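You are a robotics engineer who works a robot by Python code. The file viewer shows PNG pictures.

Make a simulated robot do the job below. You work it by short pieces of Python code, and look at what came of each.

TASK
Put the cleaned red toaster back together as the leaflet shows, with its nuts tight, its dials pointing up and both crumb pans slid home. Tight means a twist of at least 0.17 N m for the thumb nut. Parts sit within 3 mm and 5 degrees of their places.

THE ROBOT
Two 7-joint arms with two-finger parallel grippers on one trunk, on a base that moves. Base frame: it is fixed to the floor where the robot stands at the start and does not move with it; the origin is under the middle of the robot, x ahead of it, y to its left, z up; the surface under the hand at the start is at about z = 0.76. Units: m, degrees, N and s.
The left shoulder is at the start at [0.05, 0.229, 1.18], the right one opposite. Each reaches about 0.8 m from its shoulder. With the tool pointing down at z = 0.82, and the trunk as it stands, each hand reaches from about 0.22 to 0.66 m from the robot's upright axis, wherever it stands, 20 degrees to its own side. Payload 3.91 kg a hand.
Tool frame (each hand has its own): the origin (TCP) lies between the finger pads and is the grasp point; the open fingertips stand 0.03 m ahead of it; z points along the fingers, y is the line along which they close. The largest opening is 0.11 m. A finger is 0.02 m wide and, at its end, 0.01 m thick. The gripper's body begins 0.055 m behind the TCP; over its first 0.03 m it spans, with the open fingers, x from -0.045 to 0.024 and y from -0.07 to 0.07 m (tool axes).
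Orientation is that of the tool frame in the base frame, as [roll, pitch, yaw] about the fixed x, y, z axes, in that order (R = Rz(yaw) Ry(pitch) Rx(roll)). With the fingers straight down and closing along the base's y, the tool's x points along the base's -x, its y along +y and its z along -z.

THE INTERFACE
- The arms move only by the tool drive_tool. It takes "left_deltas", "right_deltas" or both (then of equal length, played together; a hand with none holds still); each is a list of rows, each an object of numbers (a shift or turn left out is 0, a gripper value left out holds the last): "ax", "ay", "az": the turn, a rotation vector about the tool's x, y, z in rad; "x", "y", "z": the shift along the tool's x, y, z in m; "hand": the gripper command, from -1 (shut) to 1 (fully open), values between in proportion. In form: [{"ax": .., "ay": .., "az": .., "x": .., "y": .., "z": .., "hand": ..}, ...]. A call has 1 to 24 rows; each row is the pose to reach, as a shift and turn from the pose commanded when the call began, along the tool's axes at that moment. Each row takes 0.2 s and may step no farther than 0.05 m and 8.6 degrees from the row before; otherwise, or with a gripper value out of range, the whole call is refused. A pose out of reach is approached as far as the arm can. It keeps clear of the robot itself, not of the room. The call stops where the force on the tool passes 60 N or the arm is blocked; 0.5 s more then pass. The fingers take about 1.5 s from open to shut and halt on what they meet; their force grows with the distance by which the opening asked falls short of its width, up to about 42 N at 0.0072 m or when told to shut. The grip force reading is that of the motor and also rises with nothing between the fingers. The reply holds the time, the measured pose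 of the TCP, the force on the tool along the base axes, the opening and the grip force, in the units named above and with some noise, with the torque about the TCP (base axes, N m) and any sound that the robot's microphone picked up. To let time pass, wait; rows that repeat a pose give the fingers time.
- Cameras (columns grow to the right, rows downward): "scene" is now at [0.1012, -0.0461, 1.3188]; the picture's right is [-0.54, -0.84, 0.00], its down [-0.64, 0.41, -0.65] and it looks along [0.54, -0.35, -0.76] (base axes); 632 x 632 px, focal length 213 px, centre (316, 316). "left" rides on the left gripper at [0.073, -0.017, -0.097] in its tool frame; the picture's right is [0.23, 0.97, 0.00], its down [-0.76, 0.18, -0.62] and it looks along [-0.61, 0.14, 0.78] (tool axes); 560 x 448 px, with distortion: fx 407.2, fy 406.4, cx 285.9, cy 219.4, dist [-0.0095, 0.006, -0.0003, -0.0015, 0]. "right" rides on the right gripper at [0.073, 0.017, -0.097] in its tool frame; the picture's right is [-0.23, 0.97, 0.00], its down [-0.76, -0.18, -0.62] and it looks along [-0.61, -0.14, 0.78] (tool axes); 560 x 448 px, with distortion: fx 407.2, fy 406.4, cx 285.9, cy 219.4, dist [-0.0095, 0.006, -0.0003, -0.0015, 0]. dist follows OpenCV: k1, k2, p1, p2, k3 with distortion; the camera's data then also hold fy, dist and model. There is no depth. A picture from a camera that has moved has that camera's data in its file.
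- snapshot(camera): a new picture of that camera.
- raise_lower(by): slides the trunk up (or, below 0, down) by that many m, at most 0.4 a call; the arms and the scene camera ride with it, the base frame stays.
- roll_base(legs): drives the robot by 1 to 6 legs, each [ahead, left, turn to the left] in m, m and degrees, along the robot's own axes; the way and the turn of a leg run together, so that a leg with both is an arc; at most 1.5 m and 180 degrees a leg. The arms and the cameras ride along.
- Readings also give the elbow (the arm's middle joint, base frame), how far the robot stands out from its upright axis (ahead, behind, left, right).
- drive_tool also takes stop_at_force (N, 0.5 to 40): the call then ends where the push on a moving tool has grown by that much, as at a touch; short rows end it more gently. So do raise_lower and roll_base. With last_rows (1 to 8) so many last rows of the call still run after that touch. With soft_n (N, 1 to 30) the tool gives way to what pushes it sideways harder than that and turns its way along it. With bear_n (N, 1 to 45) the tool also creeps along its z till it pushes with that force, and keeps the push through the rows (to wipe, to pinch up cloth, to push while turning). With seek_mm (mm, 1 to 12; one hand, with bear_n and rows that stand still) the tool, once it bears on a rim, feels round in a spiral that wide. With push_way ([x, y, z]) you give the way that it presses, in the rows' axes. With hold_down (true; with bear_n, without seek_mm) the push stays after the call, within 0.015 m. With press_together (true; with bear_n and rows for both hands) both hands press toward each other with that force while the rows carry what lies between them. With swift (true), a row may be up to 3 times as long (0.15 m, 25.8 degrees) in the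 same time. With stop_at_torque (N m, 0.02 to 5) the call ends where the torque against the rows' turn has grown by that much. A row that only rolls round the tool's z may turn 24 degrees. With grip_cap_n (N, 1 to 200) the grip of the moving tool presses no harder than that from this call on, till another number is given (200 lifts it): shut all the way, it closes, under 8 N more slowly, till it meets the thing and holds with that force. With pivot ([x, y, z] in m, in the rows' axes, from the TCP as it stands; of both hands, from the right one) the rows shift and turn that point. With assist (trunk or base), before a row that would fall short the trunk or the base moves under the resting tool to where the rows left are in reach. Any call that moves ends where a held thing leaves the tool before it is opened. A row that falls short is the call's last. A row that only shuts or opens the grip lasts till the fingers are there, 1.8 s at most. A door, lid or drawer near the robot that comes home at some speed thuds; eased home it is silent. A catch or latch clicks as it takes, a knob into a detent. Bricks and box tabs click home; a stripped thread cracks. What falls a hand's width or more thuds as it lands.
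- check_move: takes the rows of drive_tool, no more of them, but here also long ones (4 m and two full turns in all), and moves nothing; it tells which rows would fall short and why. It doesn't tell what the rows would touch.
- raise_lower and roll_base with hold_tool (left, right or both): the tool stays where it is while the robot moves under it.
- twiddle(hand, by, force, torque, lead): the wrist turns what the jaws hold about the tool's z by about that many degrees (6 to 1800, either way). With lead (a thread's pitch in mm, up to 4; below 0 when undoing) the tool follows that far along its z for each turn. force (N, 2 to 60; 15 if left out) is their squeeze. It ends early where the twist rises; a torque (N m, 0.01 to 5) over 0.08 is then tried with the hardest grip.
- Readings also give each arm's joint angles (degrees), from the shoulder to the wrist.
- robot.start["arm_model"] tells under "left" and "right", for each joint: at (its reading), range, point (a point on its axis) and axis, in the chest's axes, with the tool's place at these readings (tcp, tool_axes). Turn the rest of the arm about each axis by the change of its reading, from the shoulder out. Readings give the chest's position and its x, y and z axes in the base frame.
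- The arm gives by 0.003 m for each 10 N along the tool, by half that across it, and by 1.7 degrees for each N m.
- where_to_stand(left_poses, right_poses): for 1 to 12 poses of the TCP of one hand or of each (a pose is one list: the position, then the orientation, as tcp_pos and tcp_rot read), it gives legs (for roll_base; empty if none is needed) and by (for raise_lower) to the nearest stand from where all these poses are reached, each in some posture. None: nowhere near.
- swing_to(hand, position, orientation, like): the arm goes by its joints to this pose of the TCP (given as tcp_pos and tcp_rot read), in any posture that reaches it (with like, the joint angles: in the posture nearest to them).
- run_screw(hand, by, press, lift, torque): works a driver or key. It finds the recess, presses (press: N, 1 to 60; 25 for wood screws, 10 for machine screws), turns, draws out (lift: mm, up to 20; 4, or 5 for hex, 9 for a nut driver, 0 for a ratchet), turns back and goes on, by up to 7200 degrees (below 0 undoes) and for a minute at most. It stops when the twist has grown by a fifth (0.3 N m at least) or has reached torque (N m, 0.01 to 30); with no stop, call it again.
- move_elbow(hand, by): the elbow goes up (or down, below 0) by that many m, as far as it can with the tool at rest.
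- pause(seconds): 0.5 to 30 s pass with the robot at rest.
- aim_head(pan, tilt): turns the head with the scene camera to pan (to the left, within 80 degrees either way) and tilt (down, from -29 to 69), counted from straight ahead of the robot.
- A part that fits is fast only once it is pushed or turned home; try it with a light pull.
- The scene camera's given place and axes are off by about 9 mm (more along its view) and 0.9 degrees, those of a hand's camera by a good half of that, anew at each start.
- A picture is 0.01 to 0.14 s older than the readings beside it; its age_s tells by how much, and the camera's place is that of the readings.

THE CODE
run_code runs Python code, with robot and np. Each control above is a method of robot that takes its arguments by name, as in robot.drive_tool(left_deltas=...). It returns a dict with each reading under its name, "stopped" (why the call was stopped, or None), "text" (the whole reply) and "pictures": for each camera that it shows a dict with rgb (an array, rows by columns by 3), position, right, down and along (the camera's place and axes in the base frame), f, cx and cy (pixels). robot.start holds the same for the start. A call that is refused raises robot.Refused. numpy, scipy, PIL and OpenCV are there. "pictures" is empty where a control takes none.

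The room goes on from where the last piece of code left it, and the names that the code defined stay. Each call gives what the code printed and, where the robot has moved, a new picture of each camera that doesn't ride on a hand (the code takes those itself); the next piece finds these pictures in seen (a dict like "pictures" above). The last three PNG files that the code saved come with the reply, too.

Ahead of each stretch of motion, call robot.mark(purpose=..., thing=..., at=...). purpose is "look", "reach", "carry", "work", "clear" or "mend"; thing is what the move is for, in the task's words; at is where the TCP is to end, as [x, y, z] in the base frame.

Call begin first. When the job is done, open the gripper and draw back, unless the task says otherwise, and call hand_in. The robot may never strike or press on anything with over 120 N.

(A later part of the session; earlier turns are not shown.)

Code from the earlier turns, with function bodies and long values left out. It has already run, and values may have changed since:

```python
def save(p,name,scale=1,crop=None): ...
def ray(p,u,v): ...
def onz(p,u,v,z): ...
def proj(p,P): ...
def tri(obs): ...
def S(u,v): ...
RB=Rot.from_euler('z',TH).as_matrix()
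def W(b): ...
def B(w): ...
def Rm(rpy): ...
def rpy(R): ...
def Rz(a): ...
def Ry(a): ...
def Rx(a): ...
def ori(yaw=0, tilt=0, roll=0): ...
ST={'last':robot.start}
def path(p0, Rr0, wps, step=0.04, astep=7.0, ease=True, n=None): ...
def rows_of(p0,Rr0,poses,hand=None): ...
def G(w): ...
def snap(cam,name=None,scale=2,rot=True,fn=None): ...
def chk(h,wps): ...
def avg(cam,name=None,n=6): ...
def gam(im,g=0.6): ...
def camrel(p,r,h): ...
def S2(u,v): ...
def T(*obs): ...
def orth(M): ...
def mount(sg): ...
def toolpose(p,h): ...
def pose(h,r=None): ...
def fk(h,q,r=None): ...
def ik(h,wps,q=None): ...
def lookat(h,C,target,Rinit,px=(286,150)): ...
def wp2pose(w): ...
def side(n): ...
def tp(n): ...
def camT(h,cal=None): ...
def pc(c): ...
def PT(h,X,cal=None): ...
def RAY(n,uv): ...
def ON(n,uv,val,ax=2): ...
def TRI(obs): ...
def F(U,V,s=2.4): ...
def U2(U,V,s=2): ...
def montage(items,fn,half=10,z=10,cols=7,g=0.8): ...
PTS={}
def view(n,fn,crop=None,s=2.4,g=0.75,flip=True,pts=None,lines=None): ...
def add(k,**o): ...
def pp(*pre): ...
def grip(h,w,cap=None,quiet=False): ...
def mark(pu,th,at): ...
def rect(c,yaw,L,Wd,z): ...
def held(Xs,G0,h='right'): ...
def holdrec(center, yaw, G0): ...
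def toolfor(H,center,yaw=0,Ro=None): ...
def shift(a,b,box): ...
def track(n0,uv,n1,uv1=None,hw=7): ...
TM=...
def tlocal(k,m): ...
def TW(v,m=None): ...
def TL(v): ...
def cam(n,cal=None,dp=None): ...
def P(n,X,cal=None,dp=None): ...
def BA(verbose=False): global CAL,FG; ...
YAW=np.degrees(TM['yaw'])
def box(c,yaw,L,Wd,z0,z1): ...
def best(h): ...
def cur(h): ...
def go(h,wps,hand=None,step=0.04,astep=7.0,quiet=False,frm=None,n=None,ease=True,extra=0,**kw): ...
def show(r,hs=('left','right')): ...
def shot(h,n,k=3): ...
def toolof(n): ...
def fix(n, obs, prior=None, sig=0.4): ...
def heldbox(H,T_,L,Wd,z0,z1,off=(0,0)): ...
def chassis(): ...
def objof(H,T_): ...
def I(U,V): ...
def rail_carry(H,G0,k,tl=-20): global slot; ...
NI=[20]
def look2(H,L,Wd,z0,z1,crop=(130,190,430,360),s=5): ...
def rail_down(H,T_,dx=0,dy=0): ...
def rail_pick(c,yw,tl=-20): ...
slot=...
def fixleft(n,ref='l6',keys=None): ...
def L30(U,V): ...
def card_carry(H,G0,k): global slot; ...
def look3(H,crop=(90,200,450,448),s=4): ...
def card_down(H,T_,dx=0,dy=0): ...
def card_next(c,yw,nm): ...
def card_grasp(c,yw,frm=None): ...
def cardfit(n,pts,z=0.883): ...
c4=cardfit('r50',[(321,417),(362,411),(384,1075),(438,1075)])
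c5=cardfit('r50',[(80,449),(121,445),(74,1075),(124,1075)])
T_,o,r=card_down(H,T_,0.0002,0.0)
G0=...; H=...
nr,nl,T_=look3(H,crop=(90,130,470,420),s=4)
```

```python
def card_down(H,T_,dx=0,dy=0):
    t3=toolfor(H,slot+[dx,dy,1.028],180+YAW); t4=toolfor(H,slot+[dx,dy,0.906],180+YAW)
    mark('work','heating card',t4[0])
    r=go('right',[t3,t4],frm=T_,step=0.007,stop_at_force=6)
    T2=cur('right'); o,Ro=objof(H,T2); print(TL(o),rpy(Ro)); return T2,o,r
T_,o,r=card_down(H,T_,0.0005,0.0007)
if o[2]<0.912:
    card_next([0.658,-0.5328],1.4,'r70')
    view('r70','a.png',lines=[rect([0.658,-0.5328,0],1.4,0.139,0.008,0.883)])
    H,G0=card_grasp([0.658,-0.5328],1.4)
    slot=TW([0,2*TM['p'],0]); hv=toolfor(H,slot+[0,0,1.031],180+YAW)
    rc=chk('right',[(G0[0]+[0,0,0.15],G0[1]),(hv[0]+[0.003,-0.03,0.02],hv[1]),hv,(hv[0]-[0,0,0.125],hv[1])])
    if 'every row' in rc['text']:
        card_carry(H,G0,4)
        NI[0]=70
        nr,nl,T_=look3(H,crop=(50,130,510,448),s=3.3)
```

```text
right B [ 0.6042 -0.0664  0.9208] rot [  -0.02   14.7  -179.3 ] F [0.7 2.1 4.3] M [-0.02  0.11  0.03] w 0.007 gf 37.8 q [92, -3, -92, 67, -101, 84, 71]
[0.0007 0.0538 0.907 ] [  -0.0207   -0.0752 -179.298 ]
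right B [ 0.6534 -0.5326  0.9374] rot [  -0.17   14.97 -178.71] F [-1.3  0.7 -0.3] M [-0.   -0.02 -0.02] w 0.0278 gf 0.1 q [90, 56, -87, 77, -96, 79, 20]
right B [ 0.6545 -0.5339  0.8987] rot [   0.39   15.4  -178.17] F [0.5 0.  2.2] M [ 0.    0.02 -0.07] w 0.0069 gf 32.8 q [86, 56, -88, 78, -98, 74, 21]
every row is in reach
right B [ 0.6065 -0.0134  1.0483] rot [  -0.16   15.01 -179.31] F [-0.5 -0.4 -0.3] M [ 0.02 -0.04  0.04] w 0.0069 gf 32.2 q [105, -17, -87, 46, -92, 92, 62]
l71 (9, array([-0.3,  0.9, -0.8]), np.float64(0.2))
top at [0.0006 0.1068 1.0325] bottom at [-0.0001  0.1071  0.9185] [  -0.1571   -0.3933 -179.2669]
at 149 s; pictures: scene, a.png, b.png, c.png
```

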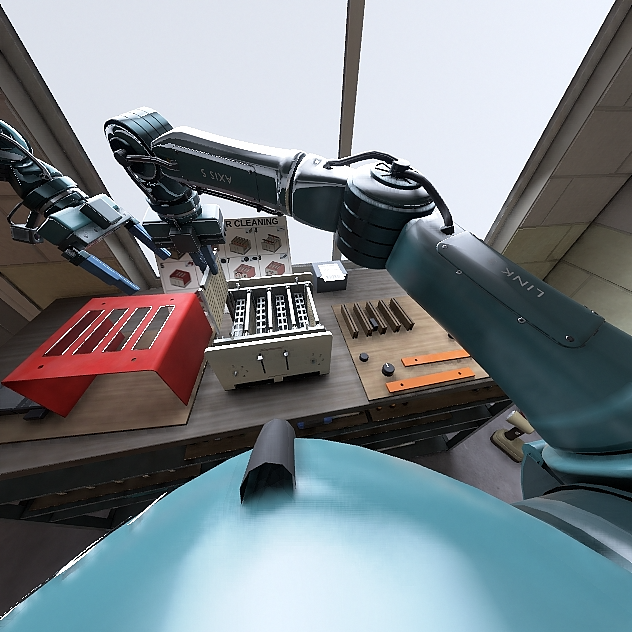

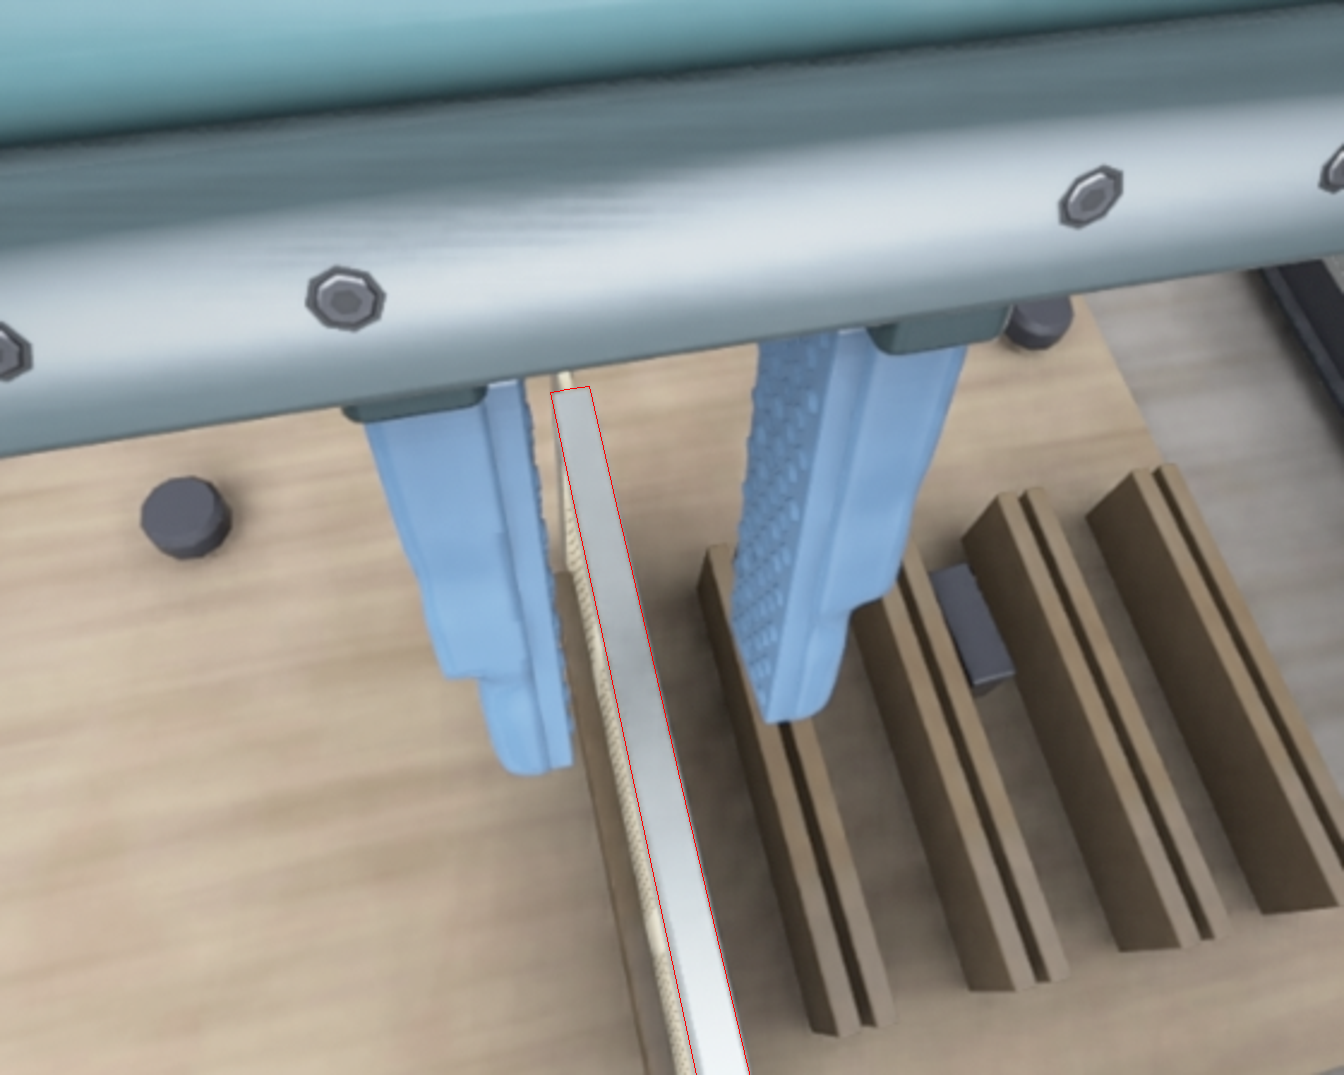

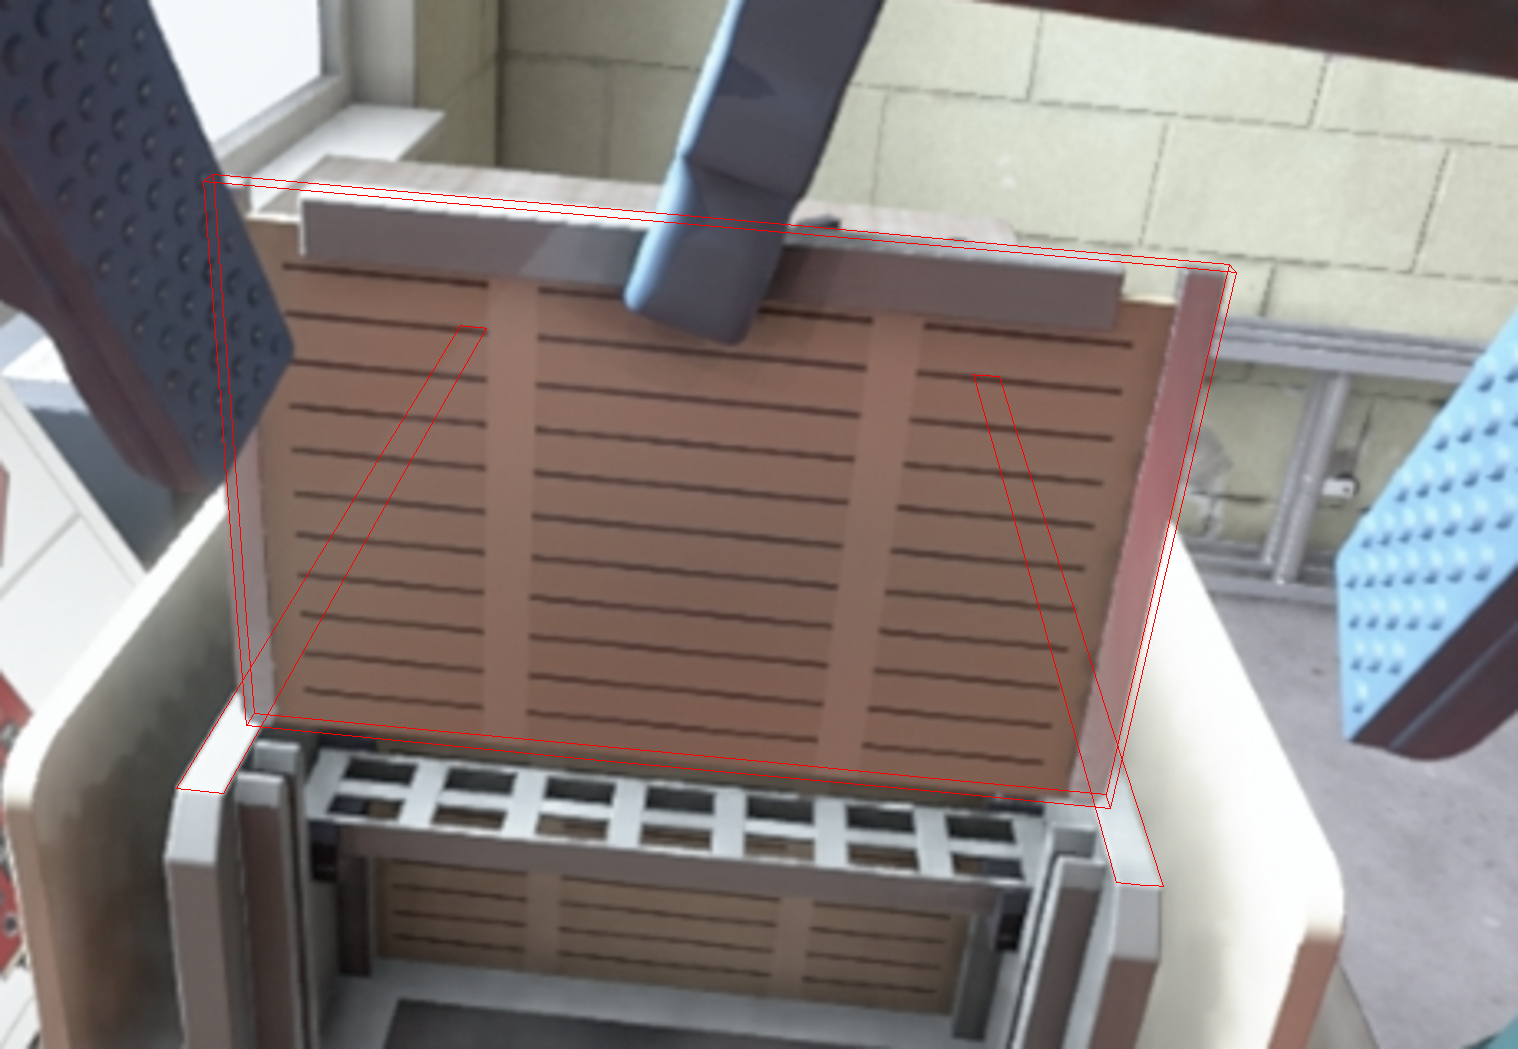

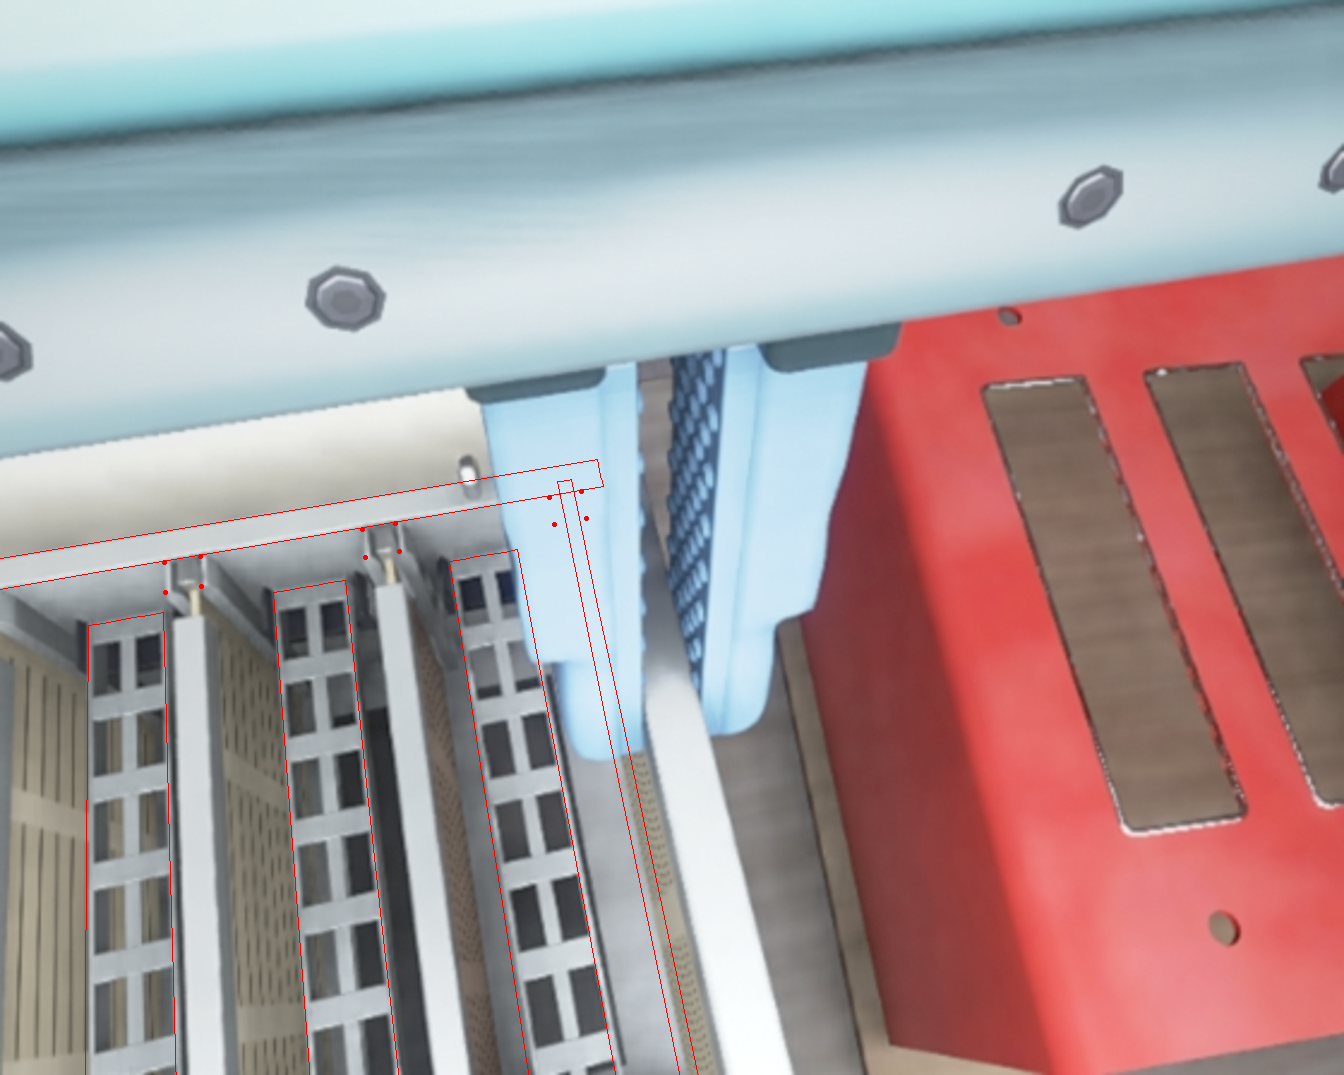

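```python
T_,o,r=card_down(H,T_,-0.0015,0.0)
nr,nl,T_=look3(H,crop=(50,200,510,448),s=3.3)
cs=[ON('r2',F(*uv),0.7765) for uv in [(218,832),(220,858),(764,700),(776,743),(632,850),(644,905)]]; print(np.array(cs))
print(ON('r2',F(776,751),0.769),ON('r2',F(644,913),0.769))
A=view('r25','a.png',(290,130,530,448),3.6)
```

```text
STOPPED: stopped in row 20 (right hand): the force on the tool changed by as much as was asked; the commanded pose now lies on the row's line, as far along as the tool got
right B [ 0.6053 -0.0128  0.9231] rot [  -0.11   15.63 -179.35] F [0.3 1.  0.8] M [-0.02  0.07 -0.01] w 0.0069 gf 33.0 q [93, -14, -95, 54, -99, 82, 69]
  > stopped in row 20 (right hand): the force on the tool changed by as much as was asked; the commanded pose now lies on the row's line, as far along as the tool got
[-0.0004  0.1074  0.9074] [  -0.1028    0.2193 -179.3197]
l72 (12, array([ 0. ,  0.5, -0.9]), np.float64(0.23))
top at [-0.0004  0.1074  0.9074] bottom at [0.     0.1076 0.7934] [  -0.1028    0.2193 -179.3197]
[[ 0.4825 -0.4558  0.7765]
 [ 0.471  -0.4571  0.7765]
 [ 0.4922 -0.6916  0.7765]
 [ 0.4705 -0.6905  0.7765]
 [ 0.4375 -0.6194  0.7765]
 [ 0.4148 -0.6194  0.7765]]
[ 0.4704 -0.6912  0.769 ] [ 0.4143 -0.6192  0.769 ]
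at 155 s; pictures: scene, b.png, c.png, a.png
```

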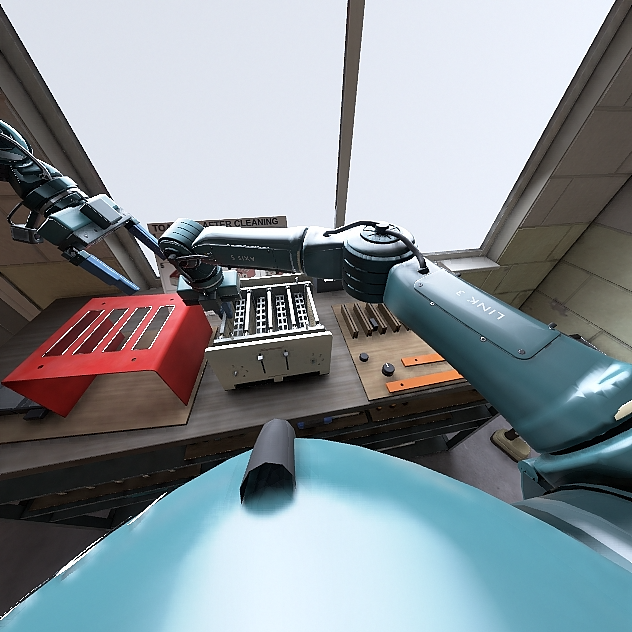

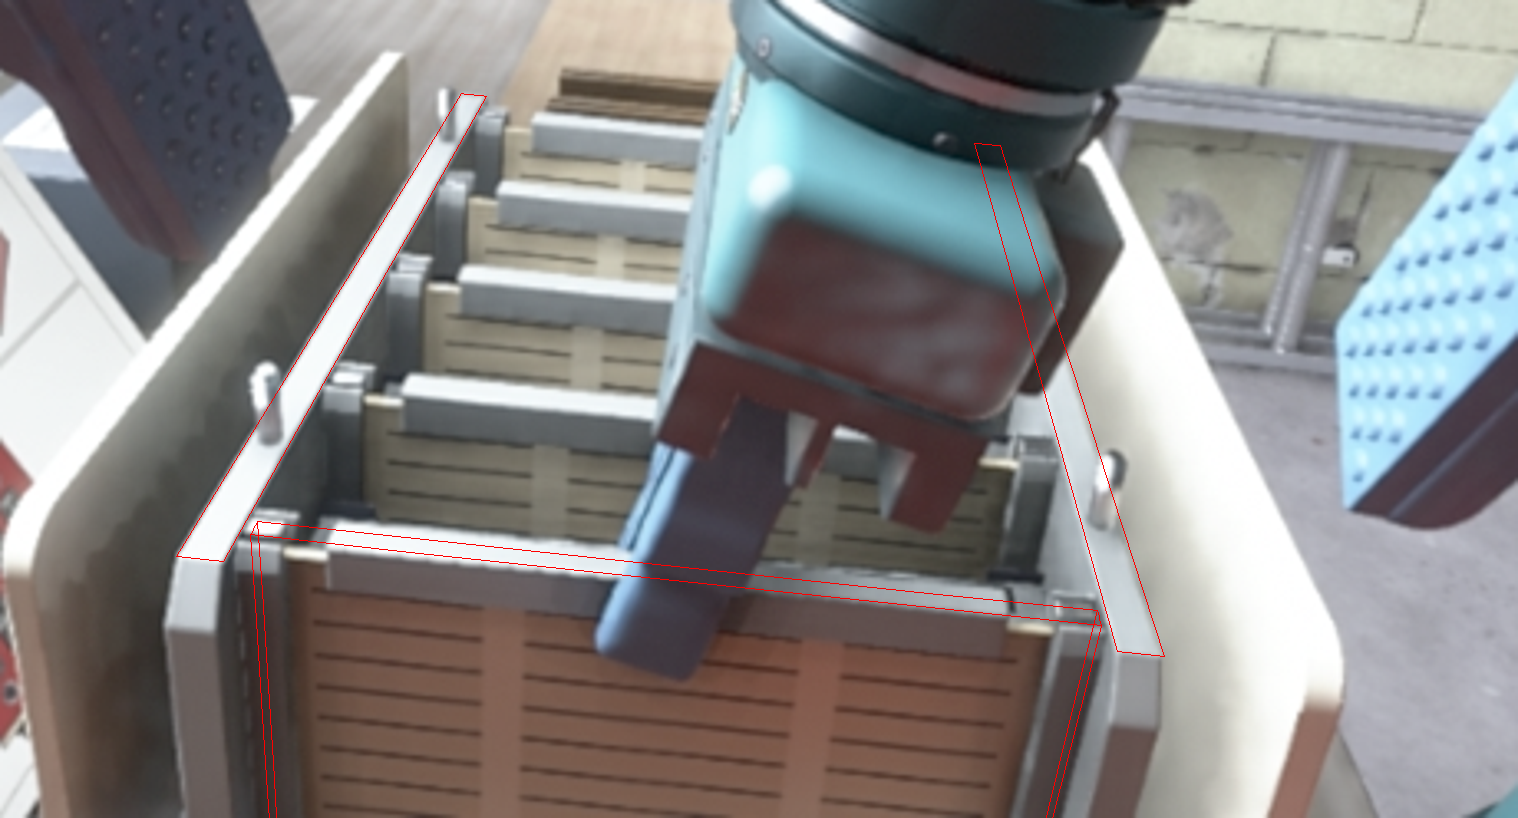

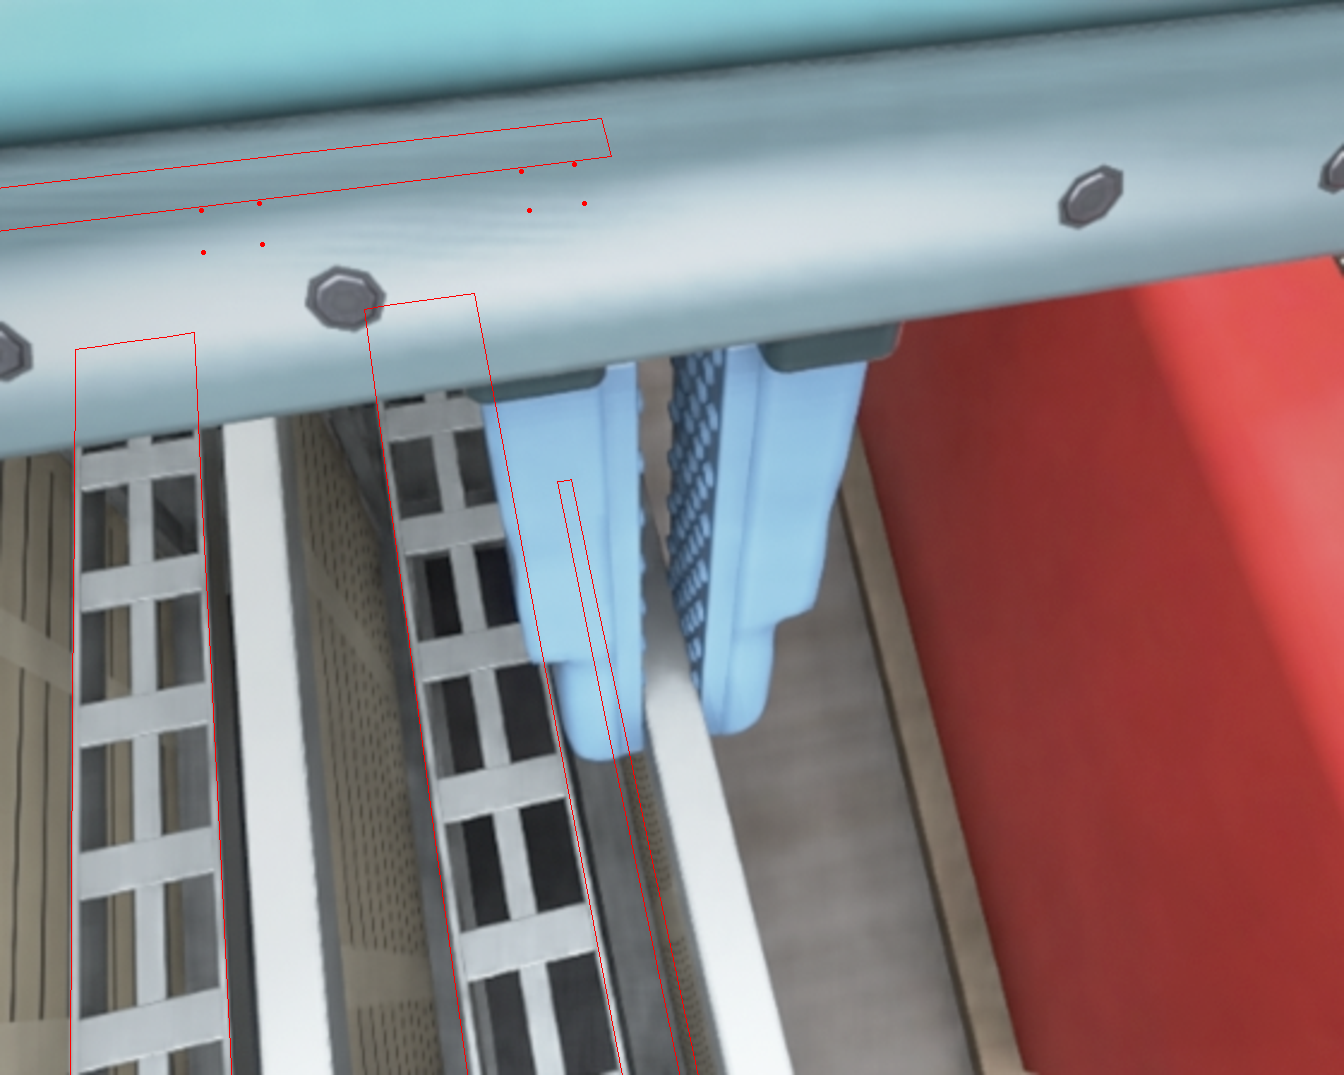

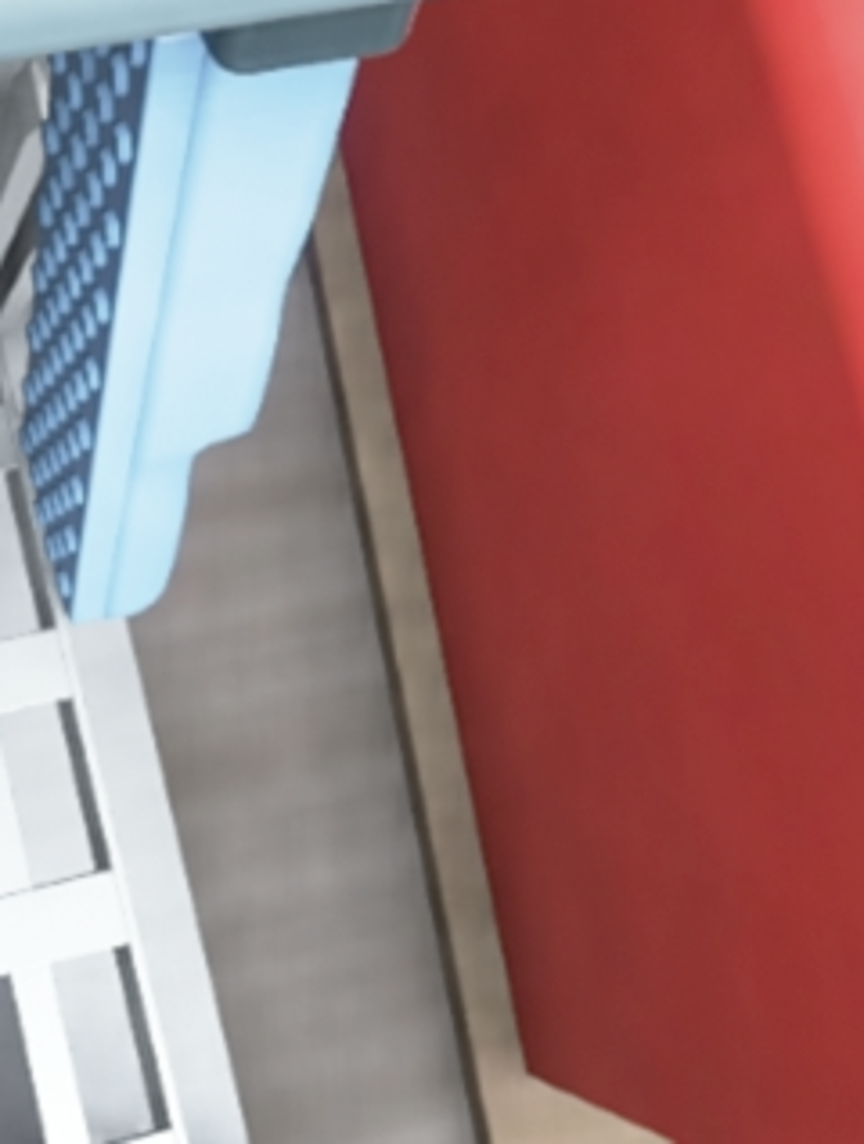

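```python
def lineY(obs):
    # a line along the chassis's y: its (x,z) from points on it in several pictures
    A_=[];b_=[]
    for n,uv in obs:
        o,d=RAY(n,uv); o=TL(o); d=d@Rz(YAW); nrm=np.array([d[2],-d[0]]); nrm/=np.linalg.norm(nrm); A_.append(nrm); b_.append(nrm@o[[0,2]])
    A_=np.array(A_);b_=np.array(b_); x=np.linalg.lstsq(A_,b_,rcond=None)[0]; return x,np.round((A_@x-b_)*1e3,1)
A=view('l6','a.png',(40,200,200,400),6,1.6)
Bv=view('l3','b.png',(290,280,470,360),8,1.6)
C=view('l1','c.png',(0,220,400,448),3.8,1.6)
```

```text
at 155 s; pictures: a.png, b.png, c.png
```

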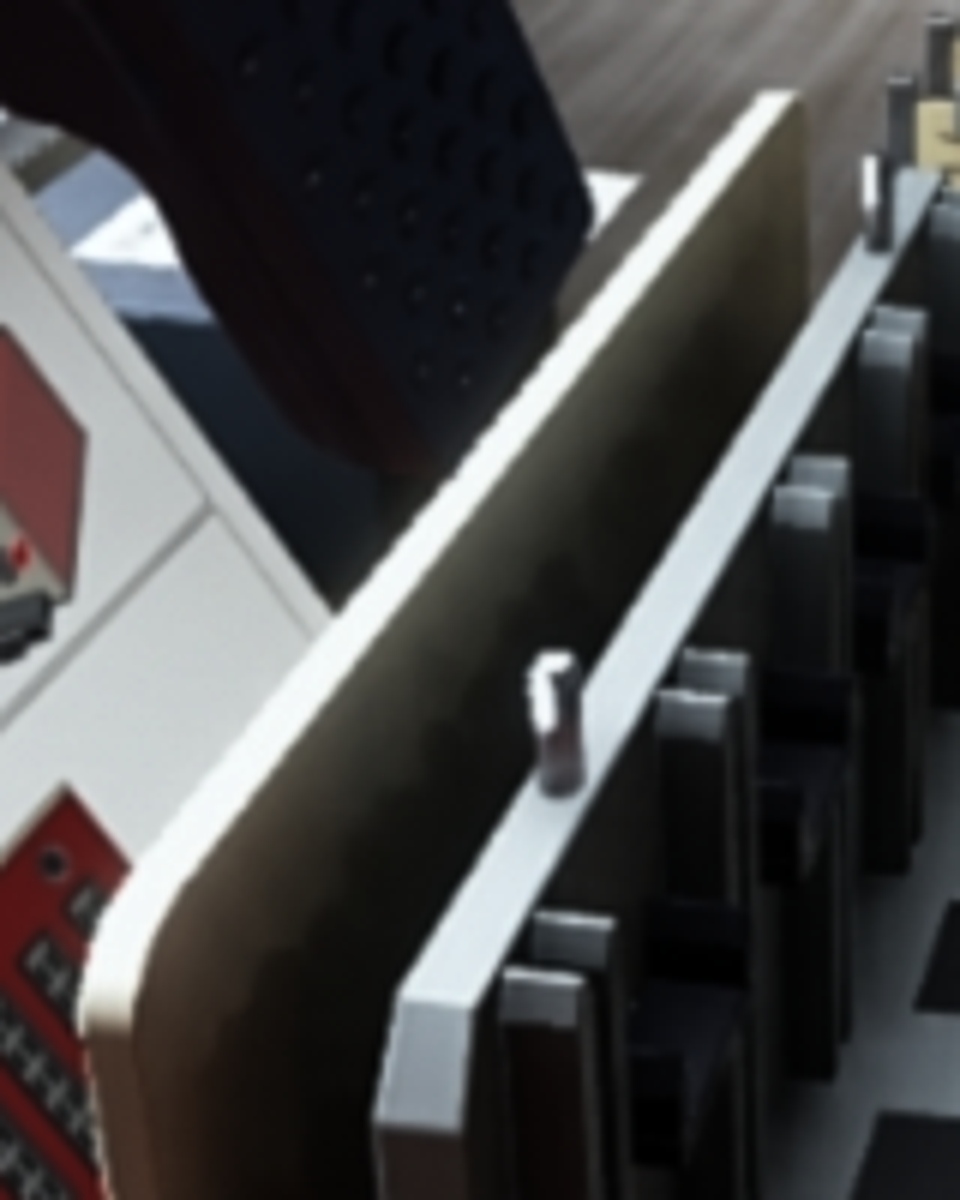

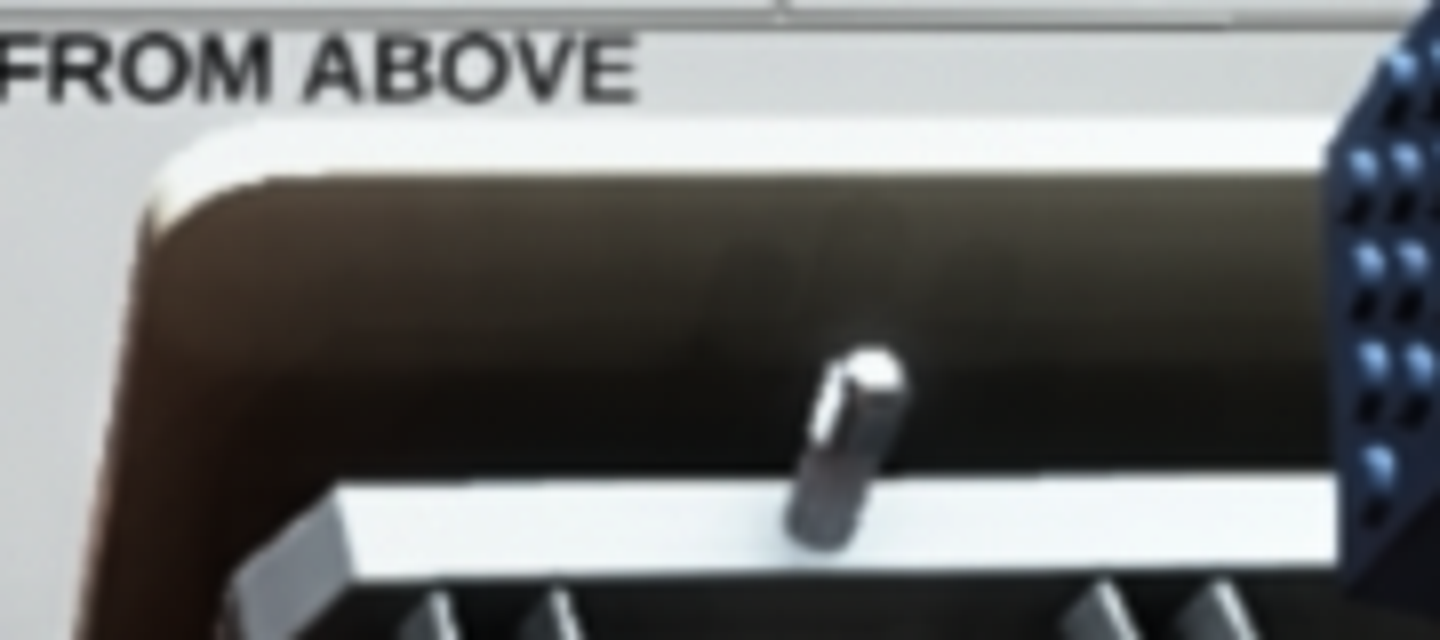

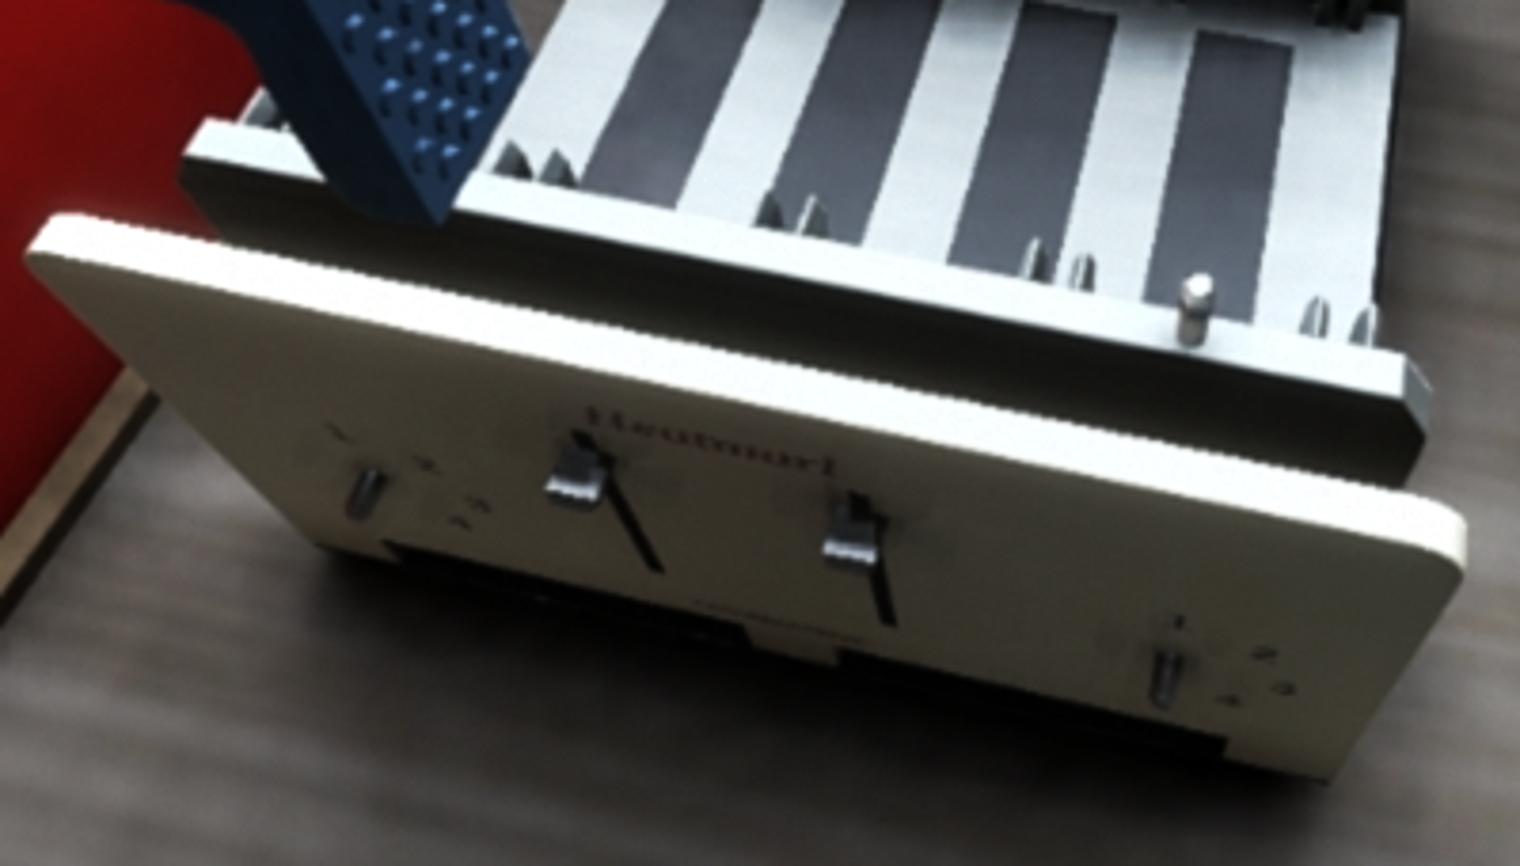

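```python
print('back inner',lineY([('l6',A(200,865)),('l6',A(790,103)),('l6',A(500,480)),('l3',Bv(400,176)),('l3',Bv(1300,172))]))
print('back outer',lineY([('l6',A(340,608)),('l6',A(750,102)),('l3',Bv(400,122)),('l3',Bv(1300,118))]))
def C6(U,V): return np.array([560,448])-np.array([U/6+300,V/6+220])
print('front outer',lineY([('l6',C6(905,970)),('l6',C6(500,133)),('l1',C(100,269)),('l1',C(1380,536))]))
print('front inner',lineY([('l6',C6(432,93)),('l1',C(130,224)),('l1',C(1380,486)),('r51',F(90,448)),('r51',F(948,315))]))
for n,uv in [('r51',F(83,452)),('r51',F(953,318)),('l1',C(1466,570)),('l1',C(26,255))]: print(TL(ON(n,uv,0.912)))
```

```text
back inner (array([0.1181, 0.923 ]), array([ 0.1,  0. , -0.1, -0.1,  0.1]))
back outer (array([0.1278, 0.9197]), array([-0.1,  0.1, -0.1,  0.1]))
front outer (array([-0.128 ,  0.9217]), array([ 0.2, -0.2, -0.5,  0.5]))
front inner (array([-0.1185,  0.92  ]), array([-0.8,  0.1, -0.1,  0.6,  0.2]))
[-0.1222 -0.1304  0.912 ]
[-0.1222  0.1317  0.912 ]
[-0.1262 -0.1307  0.912 ]
[-0.125   0.1331  0.912 ]
at 155 s; pictures: none, as the robot has not moved
```

```python
for tl in(-25,-30,-35):
  for off in(0.03,0.04,0.045):
    Rt=RB.T@ori(270,tl); tcp=np.array([0,off-0.012,0.025]); print(tl,off,PT('right',Rt.T@(np.array([0,0.081,0])-tcp))[0],PT('right',Rt.T@(np.array([0,0.081,-0.012])-tcp))[0])
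print(B(ST['last']['chest position']),ST['last']['stands out'])
```

```text
-25 0.03 [254.5913  13.5151] [260.3535  21.3303]
-25 0.04 [261.1656  44.849 ] [266.3331  50.1292]
-25 0.045 [264.3715  60.1418] [269.2546  64.2113]
-30 0.03 [258.8399  24.5641] [264.6517  34.1541]
-30 0.04 [264.6909  54.0214] [270.0051  61.2913]
-30 0.045 [267.5721  68.5399] [272.6443  74.6809]
-35 0.03 [262.9368  35.975 ] [268.7626  47.1057]
-35 0.04 [268.1233  63.6139] [273.5433  72.6585]
-35 0.045 [270.7009  77.3622] [275.9202  85.3739]
[ 0.0784 -0.1518  1.1016] [0.596, 0.295, 0.511, 0.295]
at 155 s; pictures: none, as the robot has not moved
```

```python
p0,Rr=cur('right')
mark('clear','heating card',p0+[0,0,0.04]); grip('right',0.024,quiet=True)
bc=np.array([0.4815,-0.5737]); byw=89.9
def bar_tg(bc,byw):
    d=np.array([np.cos(np.radians(byw)),np.sin(np.radians(byw))]); return np.r_[bc+d*(0.032-0.012),0.8022],ori(byw+180,-30)
tg,Rg=bar_tg(bc,byw)
mark('reach','clamp bar',tg)
wp=[(p0+[0,0,0.035],Rr),(p0+[-0.01,-0.04,0.06],ori(186,-16)),([0.53,-0.33,0.97],ori(232,-24)),(tg+[0.003,0.015,0.10],ori(266,-30)),(tg+[0,0,0.05],Rg)]
print(ik('right',wp))
r=go('right',wp,hand=G(0.038),step=0.046,astep=7.8)
shot('right','r80'); shot('left','l80'); print(fixleft('l80'))
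def circ(c,rad,ax=2,n=16):
    t=np.linspace(0,2*np.pi,n+1); o=np.zeros((n+1,3)); i,j=[k for k in range(3) if k!=ax]; o[:,i]=np.cos(t)*rad;o[:,j]=np.sin(t)*rad; return o+np.array(c)
view('r80','a.png',lines=[rect(bc,byw,0.234,0.022,0.7765),circ(PTS['h2a'],0.0035)])
view('l80','b.png',(50,200,510,448),3.3,lines=[rect(TW([0,(k-2)*TM['p'],0]),YAW,0.139,0.008,0.9075) for k in range(5)])
```

```text
[ 77.  82. -90.  93. -62.  73. -87.]
right B [ 0.4826 -0.5552  0.8527] rot [ -0.17  30.03 -90.01] F [0.  0.4 0. ] M [ 0.04 -0.02  0.  ] w 0.0378 gf 0.1 q [74, 82, -87, 92, -62, 74, -87]
(18, array([-0.1,  1.1,  0.1]), np.float64(0.24))
at 159 s; pictures: scene, a.png, b.png
```

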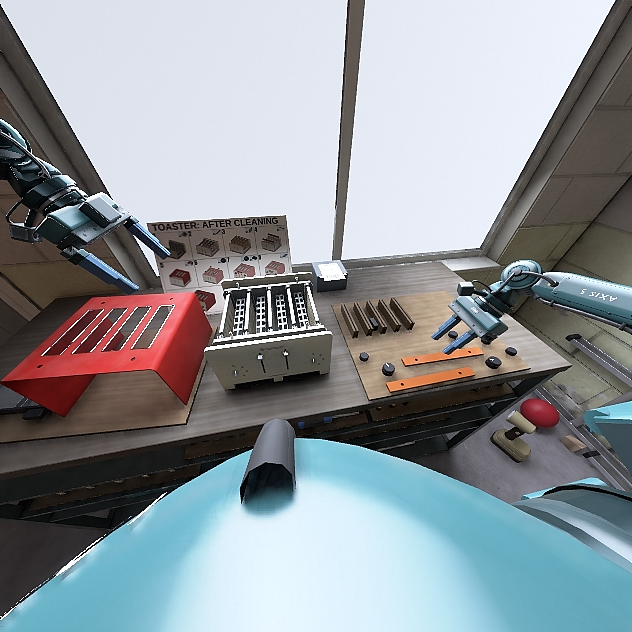

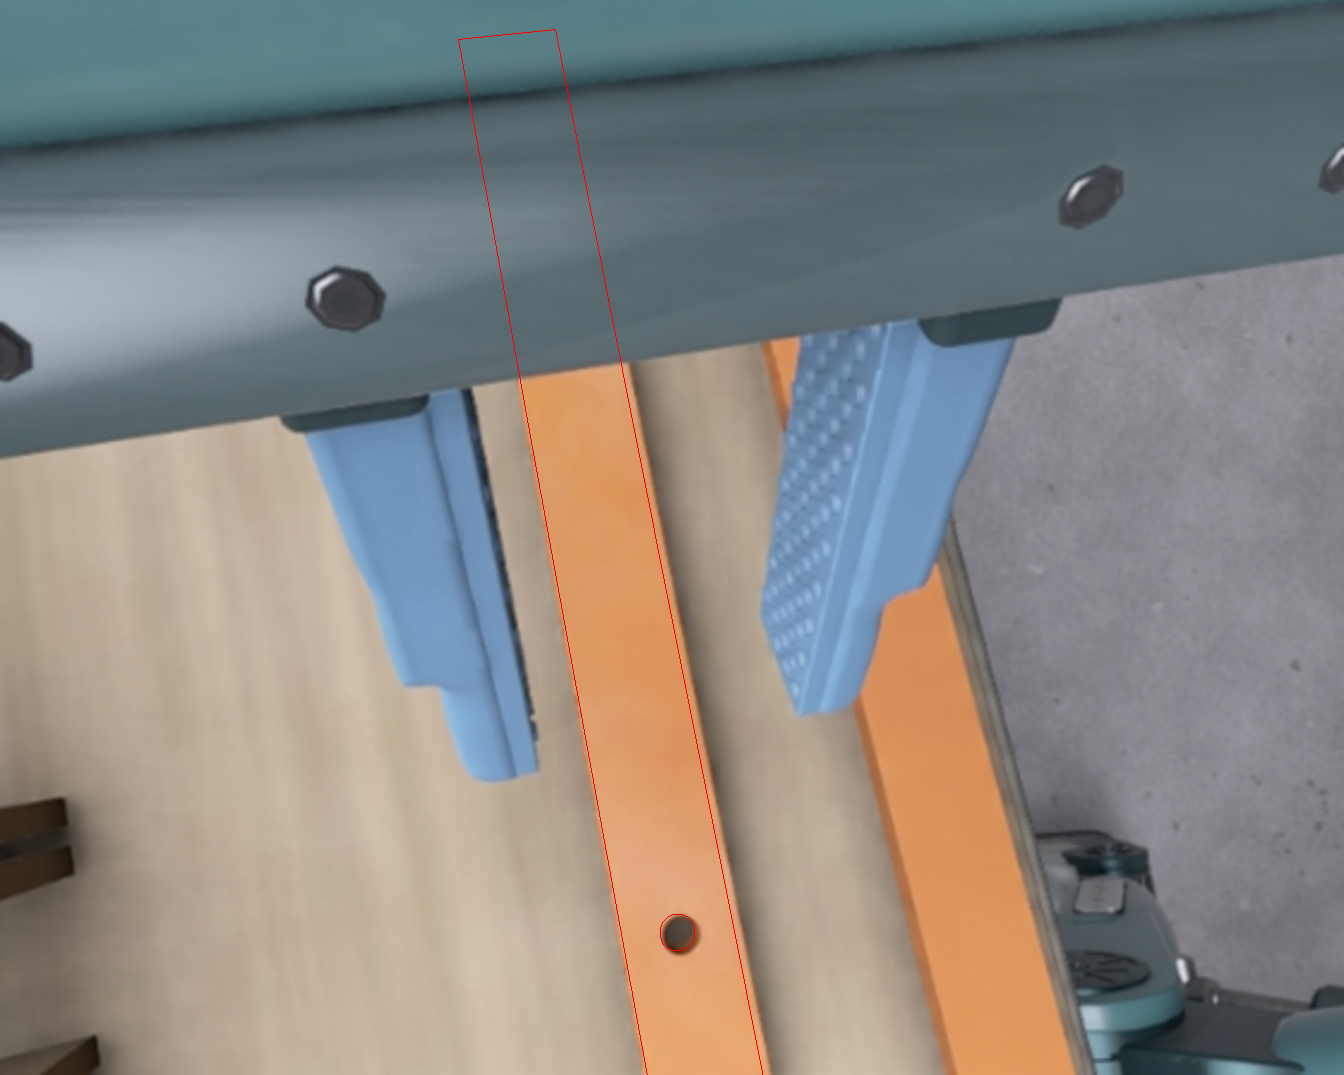

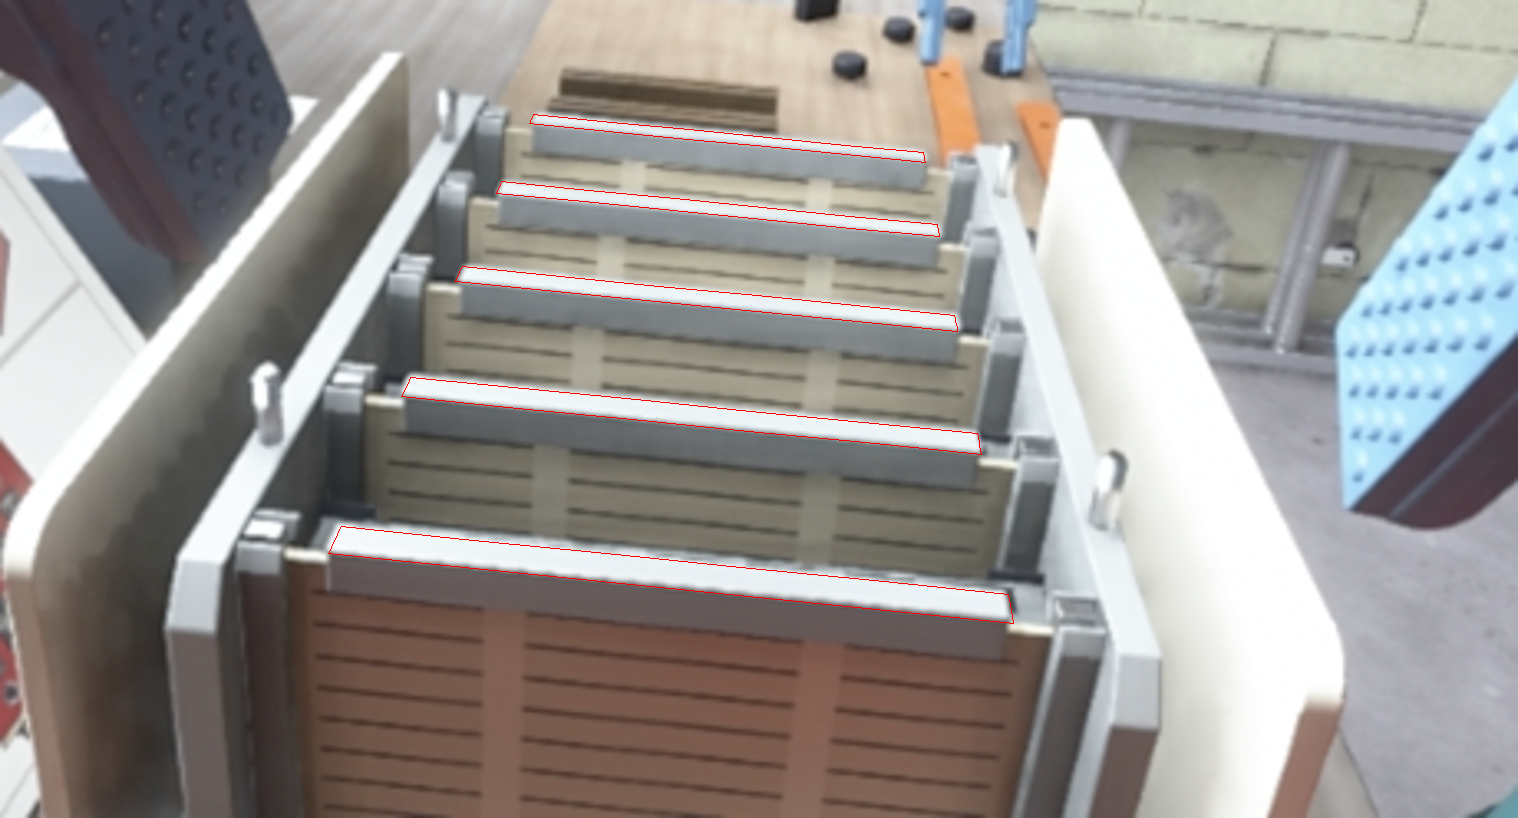

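```python
r=go('right',[(tg+[-0.0005,0,0.015],Rg)],step=0.025,quiet=True)
r=go('right',[(tg+[-0.0005,0,0],Rg)],step=0.006,stop_at_force=3,frm=(tg+[-0.0005,0,0.015],Rg))
grip('right',0,cap=200)
G0=cur('right'); shot('right','r81')
H=holdrec([bc[0],bc[1],0.7765],byw+180,G0)
def snapH(H,ax=1):
    # the jaws centre the thing and square it to their pads
    Ro=H[1].copy(); ey=np.array([0,1.,0]); ey*=np.sign(Ro[:,1]@ey); ex=Ro[:,0]-(Ro[:,0]@ey)*ey; ex/=np.linalg.norm(ex)
    return (H[0]*[1,0,1],np.stack([ex,ey,np.cross(ex,ey)],1))
H=snapH(H)
slot=TW([TM['sx'],0,0])
hv=toolfor(H,slot+[0,0,0.942],270+YAW); print(hv[0])
mark('carry','clamp bar',toolfor(H,slot+[0,0,0.917],270+YAW)[0])
r=go('right',[(G0[0]+[0,0,0.05],G0[1]),(G0[0]+[0.04,0.06,0.19],G0[1])],step=0.045)
r=robot.roll_base(legs=[[0,0.11,0]],hold_tool='left'); ST['last']=r; show(r)
shot('right','r82')
def barlines(H,T_):
    Rt=RB.T@T_[1]
    return heldbox(H,T_,0.234,0.024,-0.007,0)+[(circ([s_*0.0807,0,0],0.00375)@H[1].T+H[0])@Rt.T+T_[0] for s_ in(1,-1)]
view('r81','a.png',lines=barlines(H,toolof('r81'))[1:]);view('r82','b.png',lines=barlines(H,toolof('r82'))[1:])
chk('right',[(hv[0]+[0,0,0.04],hv[1]),hv,(hv[0]-[0,0,0.026],hv[1])]); print(ik('right',[hv]))
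```

```text
right B [ 0.4817 -0.5523  0.8032] rot [ -0.3   29.83 -90.07] F [-0.3 -0.4 -0.4] M [ 0.02 -0.01  0.02] w 0.0378 gf 0.0 q [68, 79, -89, 89, -62, 67, -91]
right B [ 0.4821 -0.5521  0.8033] rot [  0.18  29.87 -89.9 ] F [-0.2 -0.3 -0.3] M [-0.01 -0.03  0.03] w 0.0229 gf 41.8 q [68, 79, -89, 89, -62, 67, -91]
[ 0.7033 -0.097   0.9688]
right B [ 0.5225 -0.4916  0.9952] rot [  0.07  29.84 -89.91] F [-0.3  0.3 -1.2] M [ 0.02 -0.01 -0.04] w 0.0229 gf 42.2 q [90, 73, -80, 93, -62, 89, -68]
left B [0.5994 0.0995 1.061 ] rot [  2.06 -29.12 -99.14] F [0.2 0.5 1. ] M [-0.05  0.02  0.02] w 0.11 gf 0.1 q [106, 39, -92, 79, -56, 83, 122]
right B [ 0.5219 -0.3812  0.9936] rot [  0.15  29.97 -89.95] F [ 1.3 -0.1 -0.2] M [ 0.04 -0.01 -0.02] w 0.0229 gf 41.4 q [90, 73, -80, 93, -62, 89, -68]
every row is in reach
[ 91.  13. -84.  43. -68.  81. -63.]
at 167 s; pictures: scene, a.png, b.png
```

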